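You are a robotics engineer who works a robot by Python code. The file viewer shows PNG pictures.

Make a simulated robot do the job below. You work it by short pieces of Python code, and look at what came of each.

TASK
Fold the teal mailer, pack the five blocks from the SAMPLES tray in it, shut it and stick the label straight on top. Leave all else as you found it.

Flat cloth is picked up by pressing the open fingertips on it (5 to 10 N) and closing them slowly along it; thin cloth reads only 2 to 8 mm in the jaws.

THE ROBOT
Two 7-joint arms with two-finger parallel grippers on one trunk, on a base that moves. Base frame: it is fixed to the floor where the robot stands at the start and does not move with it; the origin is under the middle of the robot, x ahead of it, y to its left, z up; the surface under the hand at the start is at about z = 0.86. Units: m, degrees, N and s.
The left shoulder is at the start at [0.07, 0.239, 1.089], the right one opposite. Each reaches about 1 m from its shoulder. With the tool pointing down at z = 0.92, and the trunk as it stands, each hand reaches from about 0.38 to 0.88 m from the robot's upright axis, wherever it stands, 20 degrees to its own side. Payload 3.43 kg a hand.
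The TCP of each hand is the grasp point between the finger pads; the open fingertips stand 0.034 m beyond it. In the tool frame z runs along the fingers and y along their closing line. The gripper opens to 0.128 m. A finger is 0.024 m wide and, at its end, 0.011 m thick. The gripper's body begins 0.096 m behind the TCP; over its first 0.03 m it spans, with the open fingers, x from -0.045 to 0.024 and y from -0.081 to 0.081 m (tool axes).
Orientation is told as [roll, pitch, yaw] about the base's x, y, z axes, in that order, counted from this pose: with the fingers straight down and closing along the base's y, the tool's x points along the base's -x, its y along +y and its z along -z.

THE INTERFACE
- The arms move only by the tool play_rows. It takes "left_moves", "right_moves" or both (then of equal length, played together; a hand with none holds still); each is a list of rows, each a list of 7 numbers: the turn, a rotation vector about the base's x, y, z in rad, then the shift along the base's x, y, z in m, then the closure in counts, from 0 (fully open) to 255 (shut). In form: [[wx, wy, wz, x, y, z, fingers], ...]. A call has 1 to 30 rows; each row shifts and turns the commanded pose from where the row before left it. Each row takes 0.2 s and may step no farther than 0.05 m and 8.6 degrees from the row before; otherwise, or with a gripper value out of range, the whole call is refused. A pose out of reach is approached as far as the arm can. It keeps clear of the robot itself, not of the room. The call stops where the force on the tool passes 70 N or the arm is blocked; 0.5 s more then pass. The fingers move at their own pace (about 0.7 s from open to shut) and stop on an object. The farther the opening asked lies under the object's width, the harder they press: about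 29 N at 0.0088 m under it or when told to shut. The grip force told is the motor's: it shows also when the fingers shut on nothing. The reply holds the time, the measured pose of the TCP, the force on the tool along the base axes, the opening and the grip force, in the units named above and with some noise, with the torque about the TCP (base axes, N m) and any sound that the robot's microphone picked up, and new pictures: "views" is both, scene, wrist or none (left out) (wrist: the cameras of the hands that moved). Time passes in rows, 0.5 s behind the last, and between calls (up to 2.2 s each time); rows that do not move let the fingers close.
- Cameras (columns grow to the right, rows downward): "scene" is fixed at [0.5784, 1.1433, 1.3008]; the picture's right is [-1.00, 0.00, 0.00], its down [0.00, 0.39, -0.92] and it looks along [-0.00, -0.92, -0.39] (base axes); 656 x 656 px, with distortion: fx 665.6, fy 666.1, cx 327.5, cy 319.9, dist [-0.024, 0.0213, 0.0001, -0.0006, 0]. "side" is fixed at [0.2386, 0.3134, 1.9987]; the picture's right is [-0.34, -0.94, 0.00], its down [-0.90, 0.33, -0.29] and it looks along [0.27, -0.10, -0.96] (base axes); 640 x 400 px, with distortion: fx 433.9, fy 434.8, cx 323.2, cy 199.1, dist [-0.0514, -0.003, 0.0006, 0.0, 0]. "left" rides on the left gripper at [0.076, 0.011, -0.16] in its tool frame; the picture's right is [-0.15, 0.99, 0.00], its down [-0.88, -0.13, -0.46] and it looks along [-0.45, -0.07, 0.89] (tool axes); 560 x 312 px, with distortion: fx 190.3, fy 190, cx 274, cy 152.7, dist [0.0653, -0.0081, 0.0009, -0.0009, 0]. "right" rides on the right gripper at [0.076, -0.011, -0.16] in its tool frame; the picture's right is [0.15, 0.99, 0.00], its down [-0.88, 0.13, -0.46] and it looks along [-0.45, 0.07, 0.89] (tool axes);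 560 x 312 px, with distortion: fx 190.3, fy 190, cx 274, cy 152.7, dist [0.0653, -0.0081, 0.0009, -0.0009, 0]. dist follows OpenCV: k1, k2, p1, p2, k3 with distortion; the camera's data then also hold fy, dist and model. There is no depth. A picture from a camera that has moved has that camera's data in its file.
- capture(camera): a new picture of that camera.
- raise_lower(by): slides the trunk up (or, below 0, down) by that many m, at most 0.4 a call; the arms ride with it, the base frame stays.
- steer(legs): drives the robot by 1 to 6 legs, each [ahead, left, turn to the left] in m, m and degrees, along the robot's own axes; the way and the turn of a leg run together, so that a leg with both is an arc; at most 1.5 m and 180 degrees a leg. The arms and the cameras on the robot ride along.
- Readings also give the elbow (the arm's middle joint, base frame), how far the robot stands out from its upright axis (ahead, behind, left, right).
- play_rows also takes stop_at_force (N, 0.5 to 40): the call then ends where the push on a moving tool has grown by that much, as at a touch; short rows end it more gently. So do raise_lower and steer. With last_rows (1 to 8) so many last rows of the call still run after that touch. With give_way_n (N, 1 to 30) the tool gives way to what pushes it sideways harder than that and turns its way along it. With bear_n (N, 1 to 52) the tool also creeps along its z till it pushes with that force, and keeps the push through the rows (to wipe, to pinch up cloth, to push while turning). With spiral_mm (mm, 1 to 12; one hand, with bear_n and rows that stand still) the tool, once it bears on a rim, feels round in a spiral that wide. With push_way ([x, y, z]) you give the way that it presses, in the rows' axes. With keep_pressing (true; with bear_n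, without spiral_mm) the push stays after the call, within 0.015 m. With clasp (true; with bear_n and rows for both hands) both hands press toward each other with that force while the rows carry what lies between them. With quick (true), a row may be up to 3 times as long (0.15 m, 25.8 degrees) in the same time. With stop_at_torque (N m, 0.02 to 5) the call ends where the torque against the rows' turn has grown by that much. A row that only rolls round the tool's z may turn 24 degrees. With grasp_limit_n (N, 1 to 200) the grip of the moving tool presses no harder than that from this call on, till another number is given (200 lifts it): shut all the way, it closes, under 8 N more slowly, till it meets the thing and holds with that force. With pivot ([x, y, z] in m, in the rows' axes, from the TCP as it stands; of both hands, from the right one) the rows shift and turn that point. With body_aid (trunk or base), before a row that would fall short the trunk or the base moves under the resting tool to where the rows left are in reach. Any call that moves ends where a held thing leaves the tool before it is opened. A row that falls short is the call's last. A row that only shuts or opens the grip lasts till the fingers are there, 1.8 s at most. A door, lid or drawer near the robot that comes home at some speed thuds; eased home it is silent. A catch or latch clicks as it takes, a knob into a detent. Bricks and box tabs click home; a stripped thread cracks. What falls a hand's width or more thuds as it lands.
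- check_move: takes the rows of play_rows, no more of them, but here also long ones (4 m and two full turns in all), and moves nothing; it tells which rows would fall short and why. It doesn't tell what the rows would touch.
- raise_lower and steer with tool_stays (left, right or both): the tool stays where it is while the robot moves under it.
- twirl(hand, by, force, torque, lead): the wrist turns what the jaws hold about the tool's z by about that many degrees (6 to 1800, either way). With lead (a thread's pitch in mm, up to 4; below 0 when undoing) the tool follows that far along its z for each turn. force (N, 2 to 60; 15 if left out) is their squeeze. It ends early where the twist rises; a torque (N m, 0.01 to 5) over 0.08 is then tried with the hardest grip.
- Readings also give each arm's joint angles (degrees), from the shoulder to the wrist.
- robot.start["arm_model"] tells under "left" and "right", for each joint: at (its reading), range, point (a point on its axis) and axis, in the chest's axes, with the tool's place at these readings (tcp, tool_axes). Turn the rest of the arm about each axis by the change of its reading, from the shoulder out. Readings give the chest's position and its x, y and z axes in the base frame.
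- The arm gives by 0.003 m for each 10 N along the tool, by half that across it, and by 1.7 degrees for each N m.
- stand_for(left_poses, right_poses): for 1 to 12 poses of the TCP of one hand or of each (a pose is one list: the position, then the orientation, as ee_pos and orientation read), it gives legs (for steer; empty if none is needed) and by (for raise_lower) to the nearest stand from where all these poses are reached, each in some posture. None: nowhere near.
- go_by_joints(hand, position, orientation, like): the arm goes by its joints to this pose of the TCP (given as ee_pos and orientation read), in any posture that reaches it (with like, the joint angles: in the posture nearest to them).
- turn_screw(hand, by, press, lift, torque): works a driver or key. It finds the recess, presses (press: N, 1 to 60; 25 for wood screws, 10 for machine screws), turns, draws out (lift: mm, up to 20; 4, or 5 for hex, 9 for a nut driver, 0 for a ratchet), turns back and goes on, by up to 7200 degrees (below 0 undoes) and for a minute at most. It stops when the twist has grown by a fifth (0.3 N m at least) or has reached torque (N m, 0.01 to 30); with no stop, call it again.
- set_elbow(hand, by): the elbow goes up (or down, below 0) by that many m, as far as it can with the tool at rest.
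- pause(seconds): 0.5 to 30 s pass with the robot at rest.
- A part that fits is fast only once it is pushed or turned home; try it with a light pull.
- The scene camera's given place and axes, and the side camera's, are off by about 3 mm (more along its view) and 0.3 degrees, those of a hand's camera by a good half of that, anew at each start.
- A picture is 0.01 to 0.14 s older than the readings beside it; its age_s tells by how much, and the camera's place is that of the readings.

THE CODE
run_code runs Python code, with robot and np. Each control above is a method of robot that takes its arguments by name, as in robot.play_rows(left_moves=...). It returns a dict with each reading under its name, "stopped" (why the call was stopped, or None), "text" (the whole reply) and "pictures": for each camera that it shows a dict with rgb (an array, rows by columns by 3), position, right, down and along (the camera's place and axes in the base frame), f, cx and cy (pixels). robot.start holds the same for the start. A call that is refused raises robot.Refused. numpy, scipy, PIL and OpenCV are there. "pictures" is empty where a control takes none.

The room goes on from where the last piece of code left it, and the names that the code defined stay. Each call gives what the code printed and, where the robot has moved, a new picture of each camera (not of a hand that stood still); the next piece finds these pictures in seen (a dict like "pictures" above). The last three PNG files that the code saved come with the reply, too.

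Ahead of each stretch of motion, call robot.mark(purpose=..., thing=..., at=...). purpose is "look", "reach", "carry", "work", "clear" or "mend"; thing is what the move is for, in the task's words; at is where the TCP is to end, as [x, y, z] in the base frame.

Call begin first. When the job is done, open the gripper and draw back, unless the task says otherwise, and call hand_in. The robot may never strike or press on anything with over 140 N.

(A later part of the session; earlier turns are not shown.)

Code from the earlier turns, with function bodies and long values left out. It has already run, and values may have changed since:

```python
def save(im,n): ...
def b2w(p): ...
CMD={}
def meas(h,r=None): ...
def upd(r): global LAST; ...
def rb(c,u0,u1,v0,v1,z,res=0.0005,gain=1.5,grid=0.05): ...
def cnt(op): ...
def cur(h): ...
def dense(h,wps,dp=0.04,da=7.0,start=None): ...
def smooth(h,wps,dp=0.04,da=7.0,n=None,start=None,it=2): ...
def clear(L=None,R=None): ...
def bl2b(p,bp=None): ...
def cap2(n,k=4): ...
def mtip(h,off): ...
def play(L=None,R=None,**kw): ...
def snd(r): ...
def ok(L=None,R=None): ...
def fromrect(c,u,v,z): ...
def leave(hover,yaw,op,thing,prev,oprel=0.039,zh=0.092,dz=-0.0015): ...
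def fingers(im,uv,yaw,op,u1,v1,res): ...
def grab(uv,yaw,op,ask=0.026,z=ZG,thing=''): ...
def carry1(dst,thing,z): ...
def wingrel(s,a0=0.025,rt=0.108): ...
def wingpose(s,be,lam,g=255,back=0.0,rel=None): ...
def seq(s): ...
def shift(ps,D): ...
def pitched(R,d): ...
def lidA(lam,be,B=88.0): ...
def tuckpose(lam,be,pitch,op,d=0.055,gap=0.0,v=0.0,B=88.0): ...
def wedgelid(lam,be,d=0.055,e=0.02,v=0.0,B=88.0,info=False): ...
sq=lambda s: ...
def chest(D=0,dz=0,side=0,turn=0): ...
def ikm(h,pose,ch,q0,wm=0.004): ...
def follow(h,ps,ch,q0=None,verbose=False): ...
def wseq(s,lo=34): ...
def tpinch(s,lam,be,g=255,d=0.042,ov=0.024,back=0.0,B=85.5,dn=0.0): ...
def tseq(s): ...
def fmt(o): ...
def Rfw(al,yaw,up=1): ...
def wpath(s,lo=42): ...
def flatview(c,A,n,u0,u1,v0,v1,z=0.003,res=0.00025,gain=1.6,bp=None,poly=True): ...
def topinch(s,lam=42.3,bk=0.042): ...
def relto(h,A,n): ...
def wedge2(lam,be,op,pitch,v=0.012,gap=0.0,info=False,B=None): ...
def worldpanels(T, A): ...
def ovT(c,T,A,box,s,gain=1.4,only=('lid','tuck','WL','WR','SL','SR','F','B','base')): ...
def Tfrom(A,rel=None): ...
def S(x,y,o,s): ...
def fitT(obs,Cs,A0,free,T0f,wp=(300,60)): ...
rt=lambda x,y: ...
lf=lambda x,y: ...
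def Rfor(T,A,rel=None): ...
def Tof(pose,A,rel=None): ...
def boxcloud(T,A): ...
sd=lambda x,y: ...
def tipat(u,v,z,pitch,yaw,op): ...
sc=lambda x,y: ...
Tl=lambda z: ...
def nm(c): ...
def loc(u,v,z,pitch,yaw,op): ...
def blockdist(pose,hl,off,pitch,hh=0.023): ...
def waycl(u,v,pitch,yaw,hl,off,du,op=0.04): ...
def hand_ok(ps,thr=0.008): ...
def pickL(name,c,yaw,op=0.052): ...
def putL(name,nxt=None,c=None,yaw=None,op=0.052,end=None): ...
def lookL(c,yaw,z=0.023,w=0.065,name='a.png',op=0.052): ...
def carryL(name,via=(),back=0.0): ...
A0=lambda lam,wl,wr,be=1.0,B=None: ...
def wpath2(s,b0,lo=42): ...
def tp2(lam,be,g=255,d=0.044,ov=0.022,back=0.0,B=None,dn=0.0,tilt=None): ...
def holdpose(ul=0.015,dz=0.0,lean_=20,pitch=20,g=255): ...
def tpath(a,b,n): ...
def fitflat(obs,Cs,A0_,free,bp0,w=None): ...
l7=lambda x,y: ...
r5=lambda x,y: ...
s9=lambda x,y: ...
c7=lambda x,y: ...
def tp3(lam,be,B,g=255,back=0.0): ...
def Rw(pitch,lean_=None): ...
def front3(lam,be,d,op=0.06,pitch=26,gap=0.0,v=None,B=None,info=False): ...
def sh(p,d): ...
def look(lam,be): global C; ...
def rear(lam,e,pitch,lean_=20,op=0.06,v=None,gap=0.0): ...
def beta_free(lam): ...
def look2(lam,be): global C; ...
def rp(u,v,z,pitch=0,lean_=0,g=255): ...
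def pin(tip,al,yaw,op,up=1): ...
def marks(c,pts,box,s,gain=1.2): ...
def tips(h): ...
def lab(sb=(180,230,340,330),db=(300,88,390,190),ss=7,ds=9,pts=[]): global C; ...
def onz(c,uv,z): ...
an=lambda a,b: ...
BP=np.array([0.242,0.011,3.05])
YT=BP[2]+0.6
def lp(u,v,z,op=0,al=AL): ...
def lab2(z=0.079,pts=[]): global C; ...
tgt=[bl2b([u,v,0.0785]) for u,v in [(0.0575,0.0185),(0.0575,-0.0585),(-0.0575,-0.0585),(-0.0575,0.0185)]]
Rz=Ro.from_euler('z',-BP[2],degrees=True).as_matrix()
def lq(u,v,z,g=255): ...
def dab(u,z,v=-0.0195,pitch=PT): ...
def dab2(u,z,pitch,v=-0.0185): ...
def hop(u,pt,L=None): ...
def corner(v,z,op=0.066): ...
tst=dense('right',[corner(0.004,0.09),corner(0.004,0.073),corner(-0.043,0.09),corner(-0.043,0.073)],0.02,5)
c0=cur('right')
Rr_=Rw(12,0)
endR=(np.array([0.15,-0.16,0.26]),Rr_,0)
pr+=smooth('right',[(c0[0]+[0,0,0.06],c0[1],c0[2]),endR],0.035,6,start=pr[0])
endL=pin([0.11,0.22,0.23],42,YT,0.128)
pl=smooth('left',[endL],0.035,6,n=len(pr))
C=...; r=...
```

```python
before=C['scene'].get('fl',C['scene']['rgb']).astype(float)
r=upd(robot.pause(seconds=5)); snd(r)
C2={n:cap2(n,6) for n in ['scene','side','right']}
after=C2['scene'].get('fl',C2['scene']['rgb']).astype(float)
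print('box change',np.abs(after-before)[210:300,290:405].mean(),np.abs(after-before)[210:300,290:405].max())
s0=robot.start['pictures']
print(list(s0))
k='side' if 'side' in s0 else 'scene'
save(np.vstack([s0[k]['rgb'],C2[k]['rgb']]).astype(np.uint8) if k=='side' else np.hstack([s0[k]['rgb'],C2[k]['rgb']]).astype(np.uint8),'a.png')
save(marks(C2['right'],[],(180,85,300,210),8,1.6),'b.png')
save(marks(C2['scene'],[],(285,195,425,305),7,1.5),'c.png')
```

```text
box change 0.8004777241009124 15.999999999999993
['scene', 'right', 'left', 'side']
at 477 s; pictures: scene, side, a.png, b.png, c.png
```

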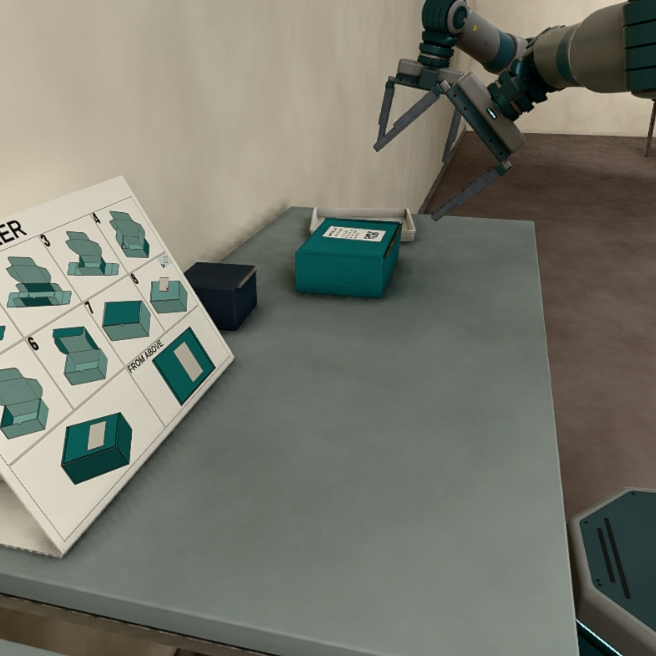

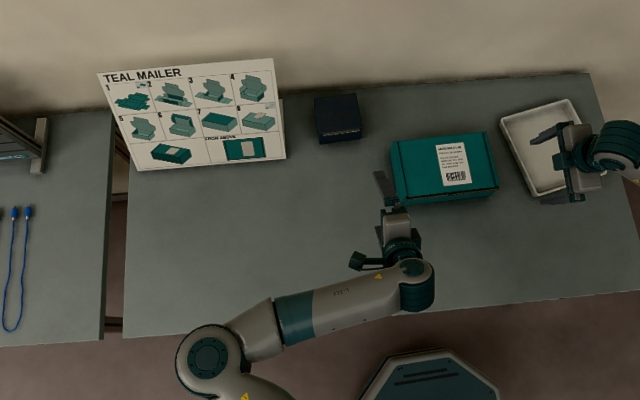

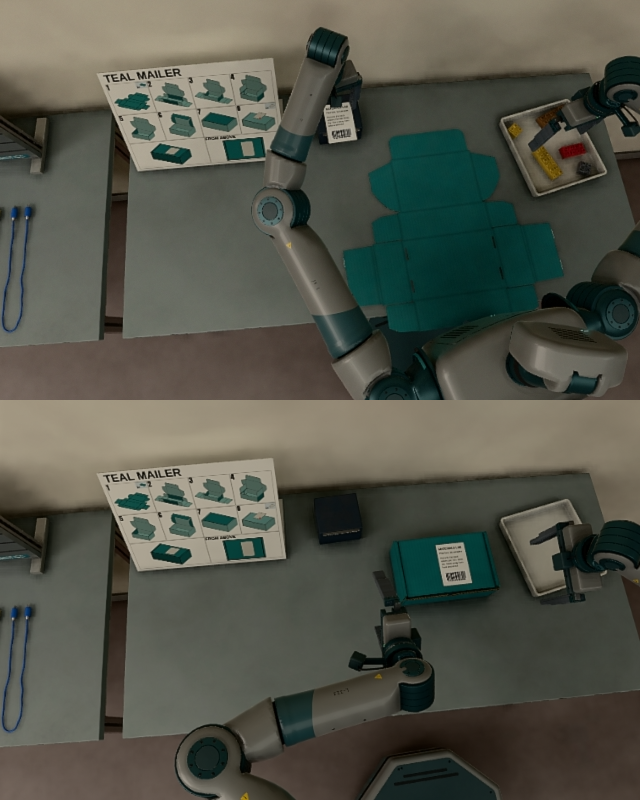

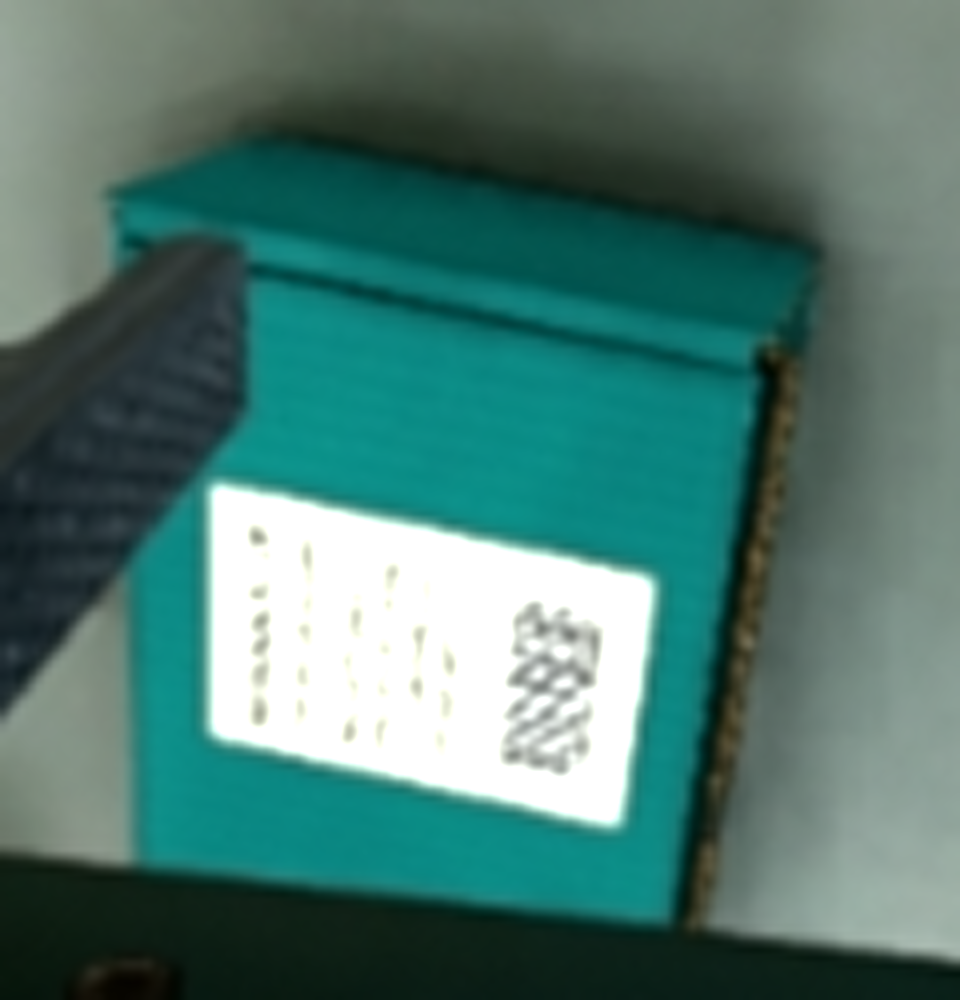

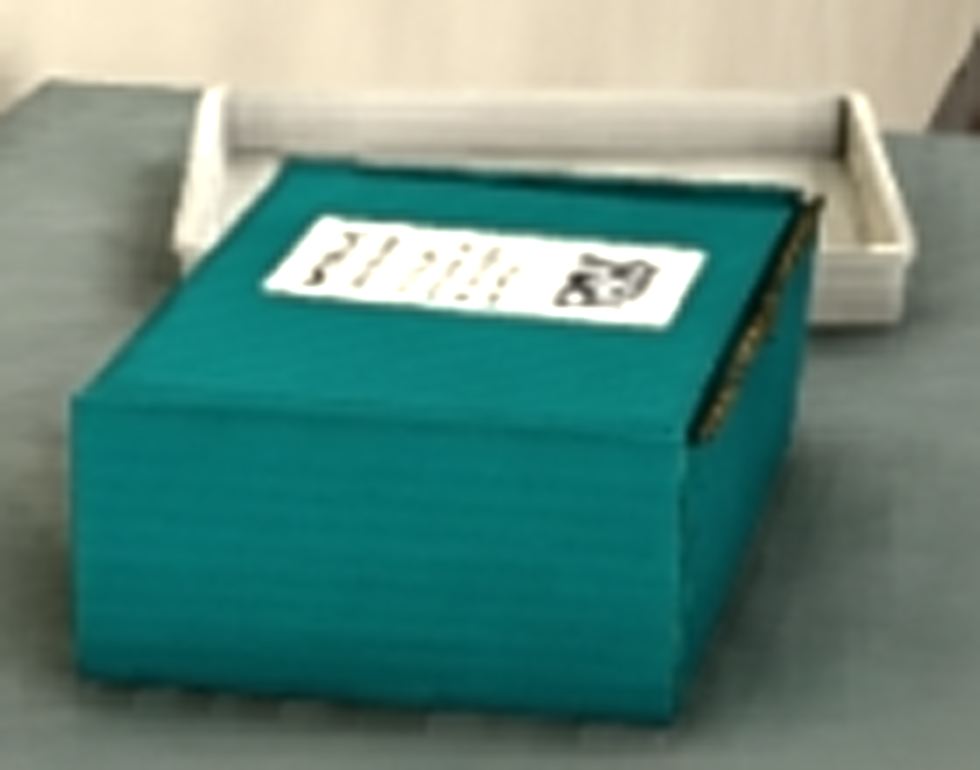

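Request:
hand_in()

```text
Handed in.
```

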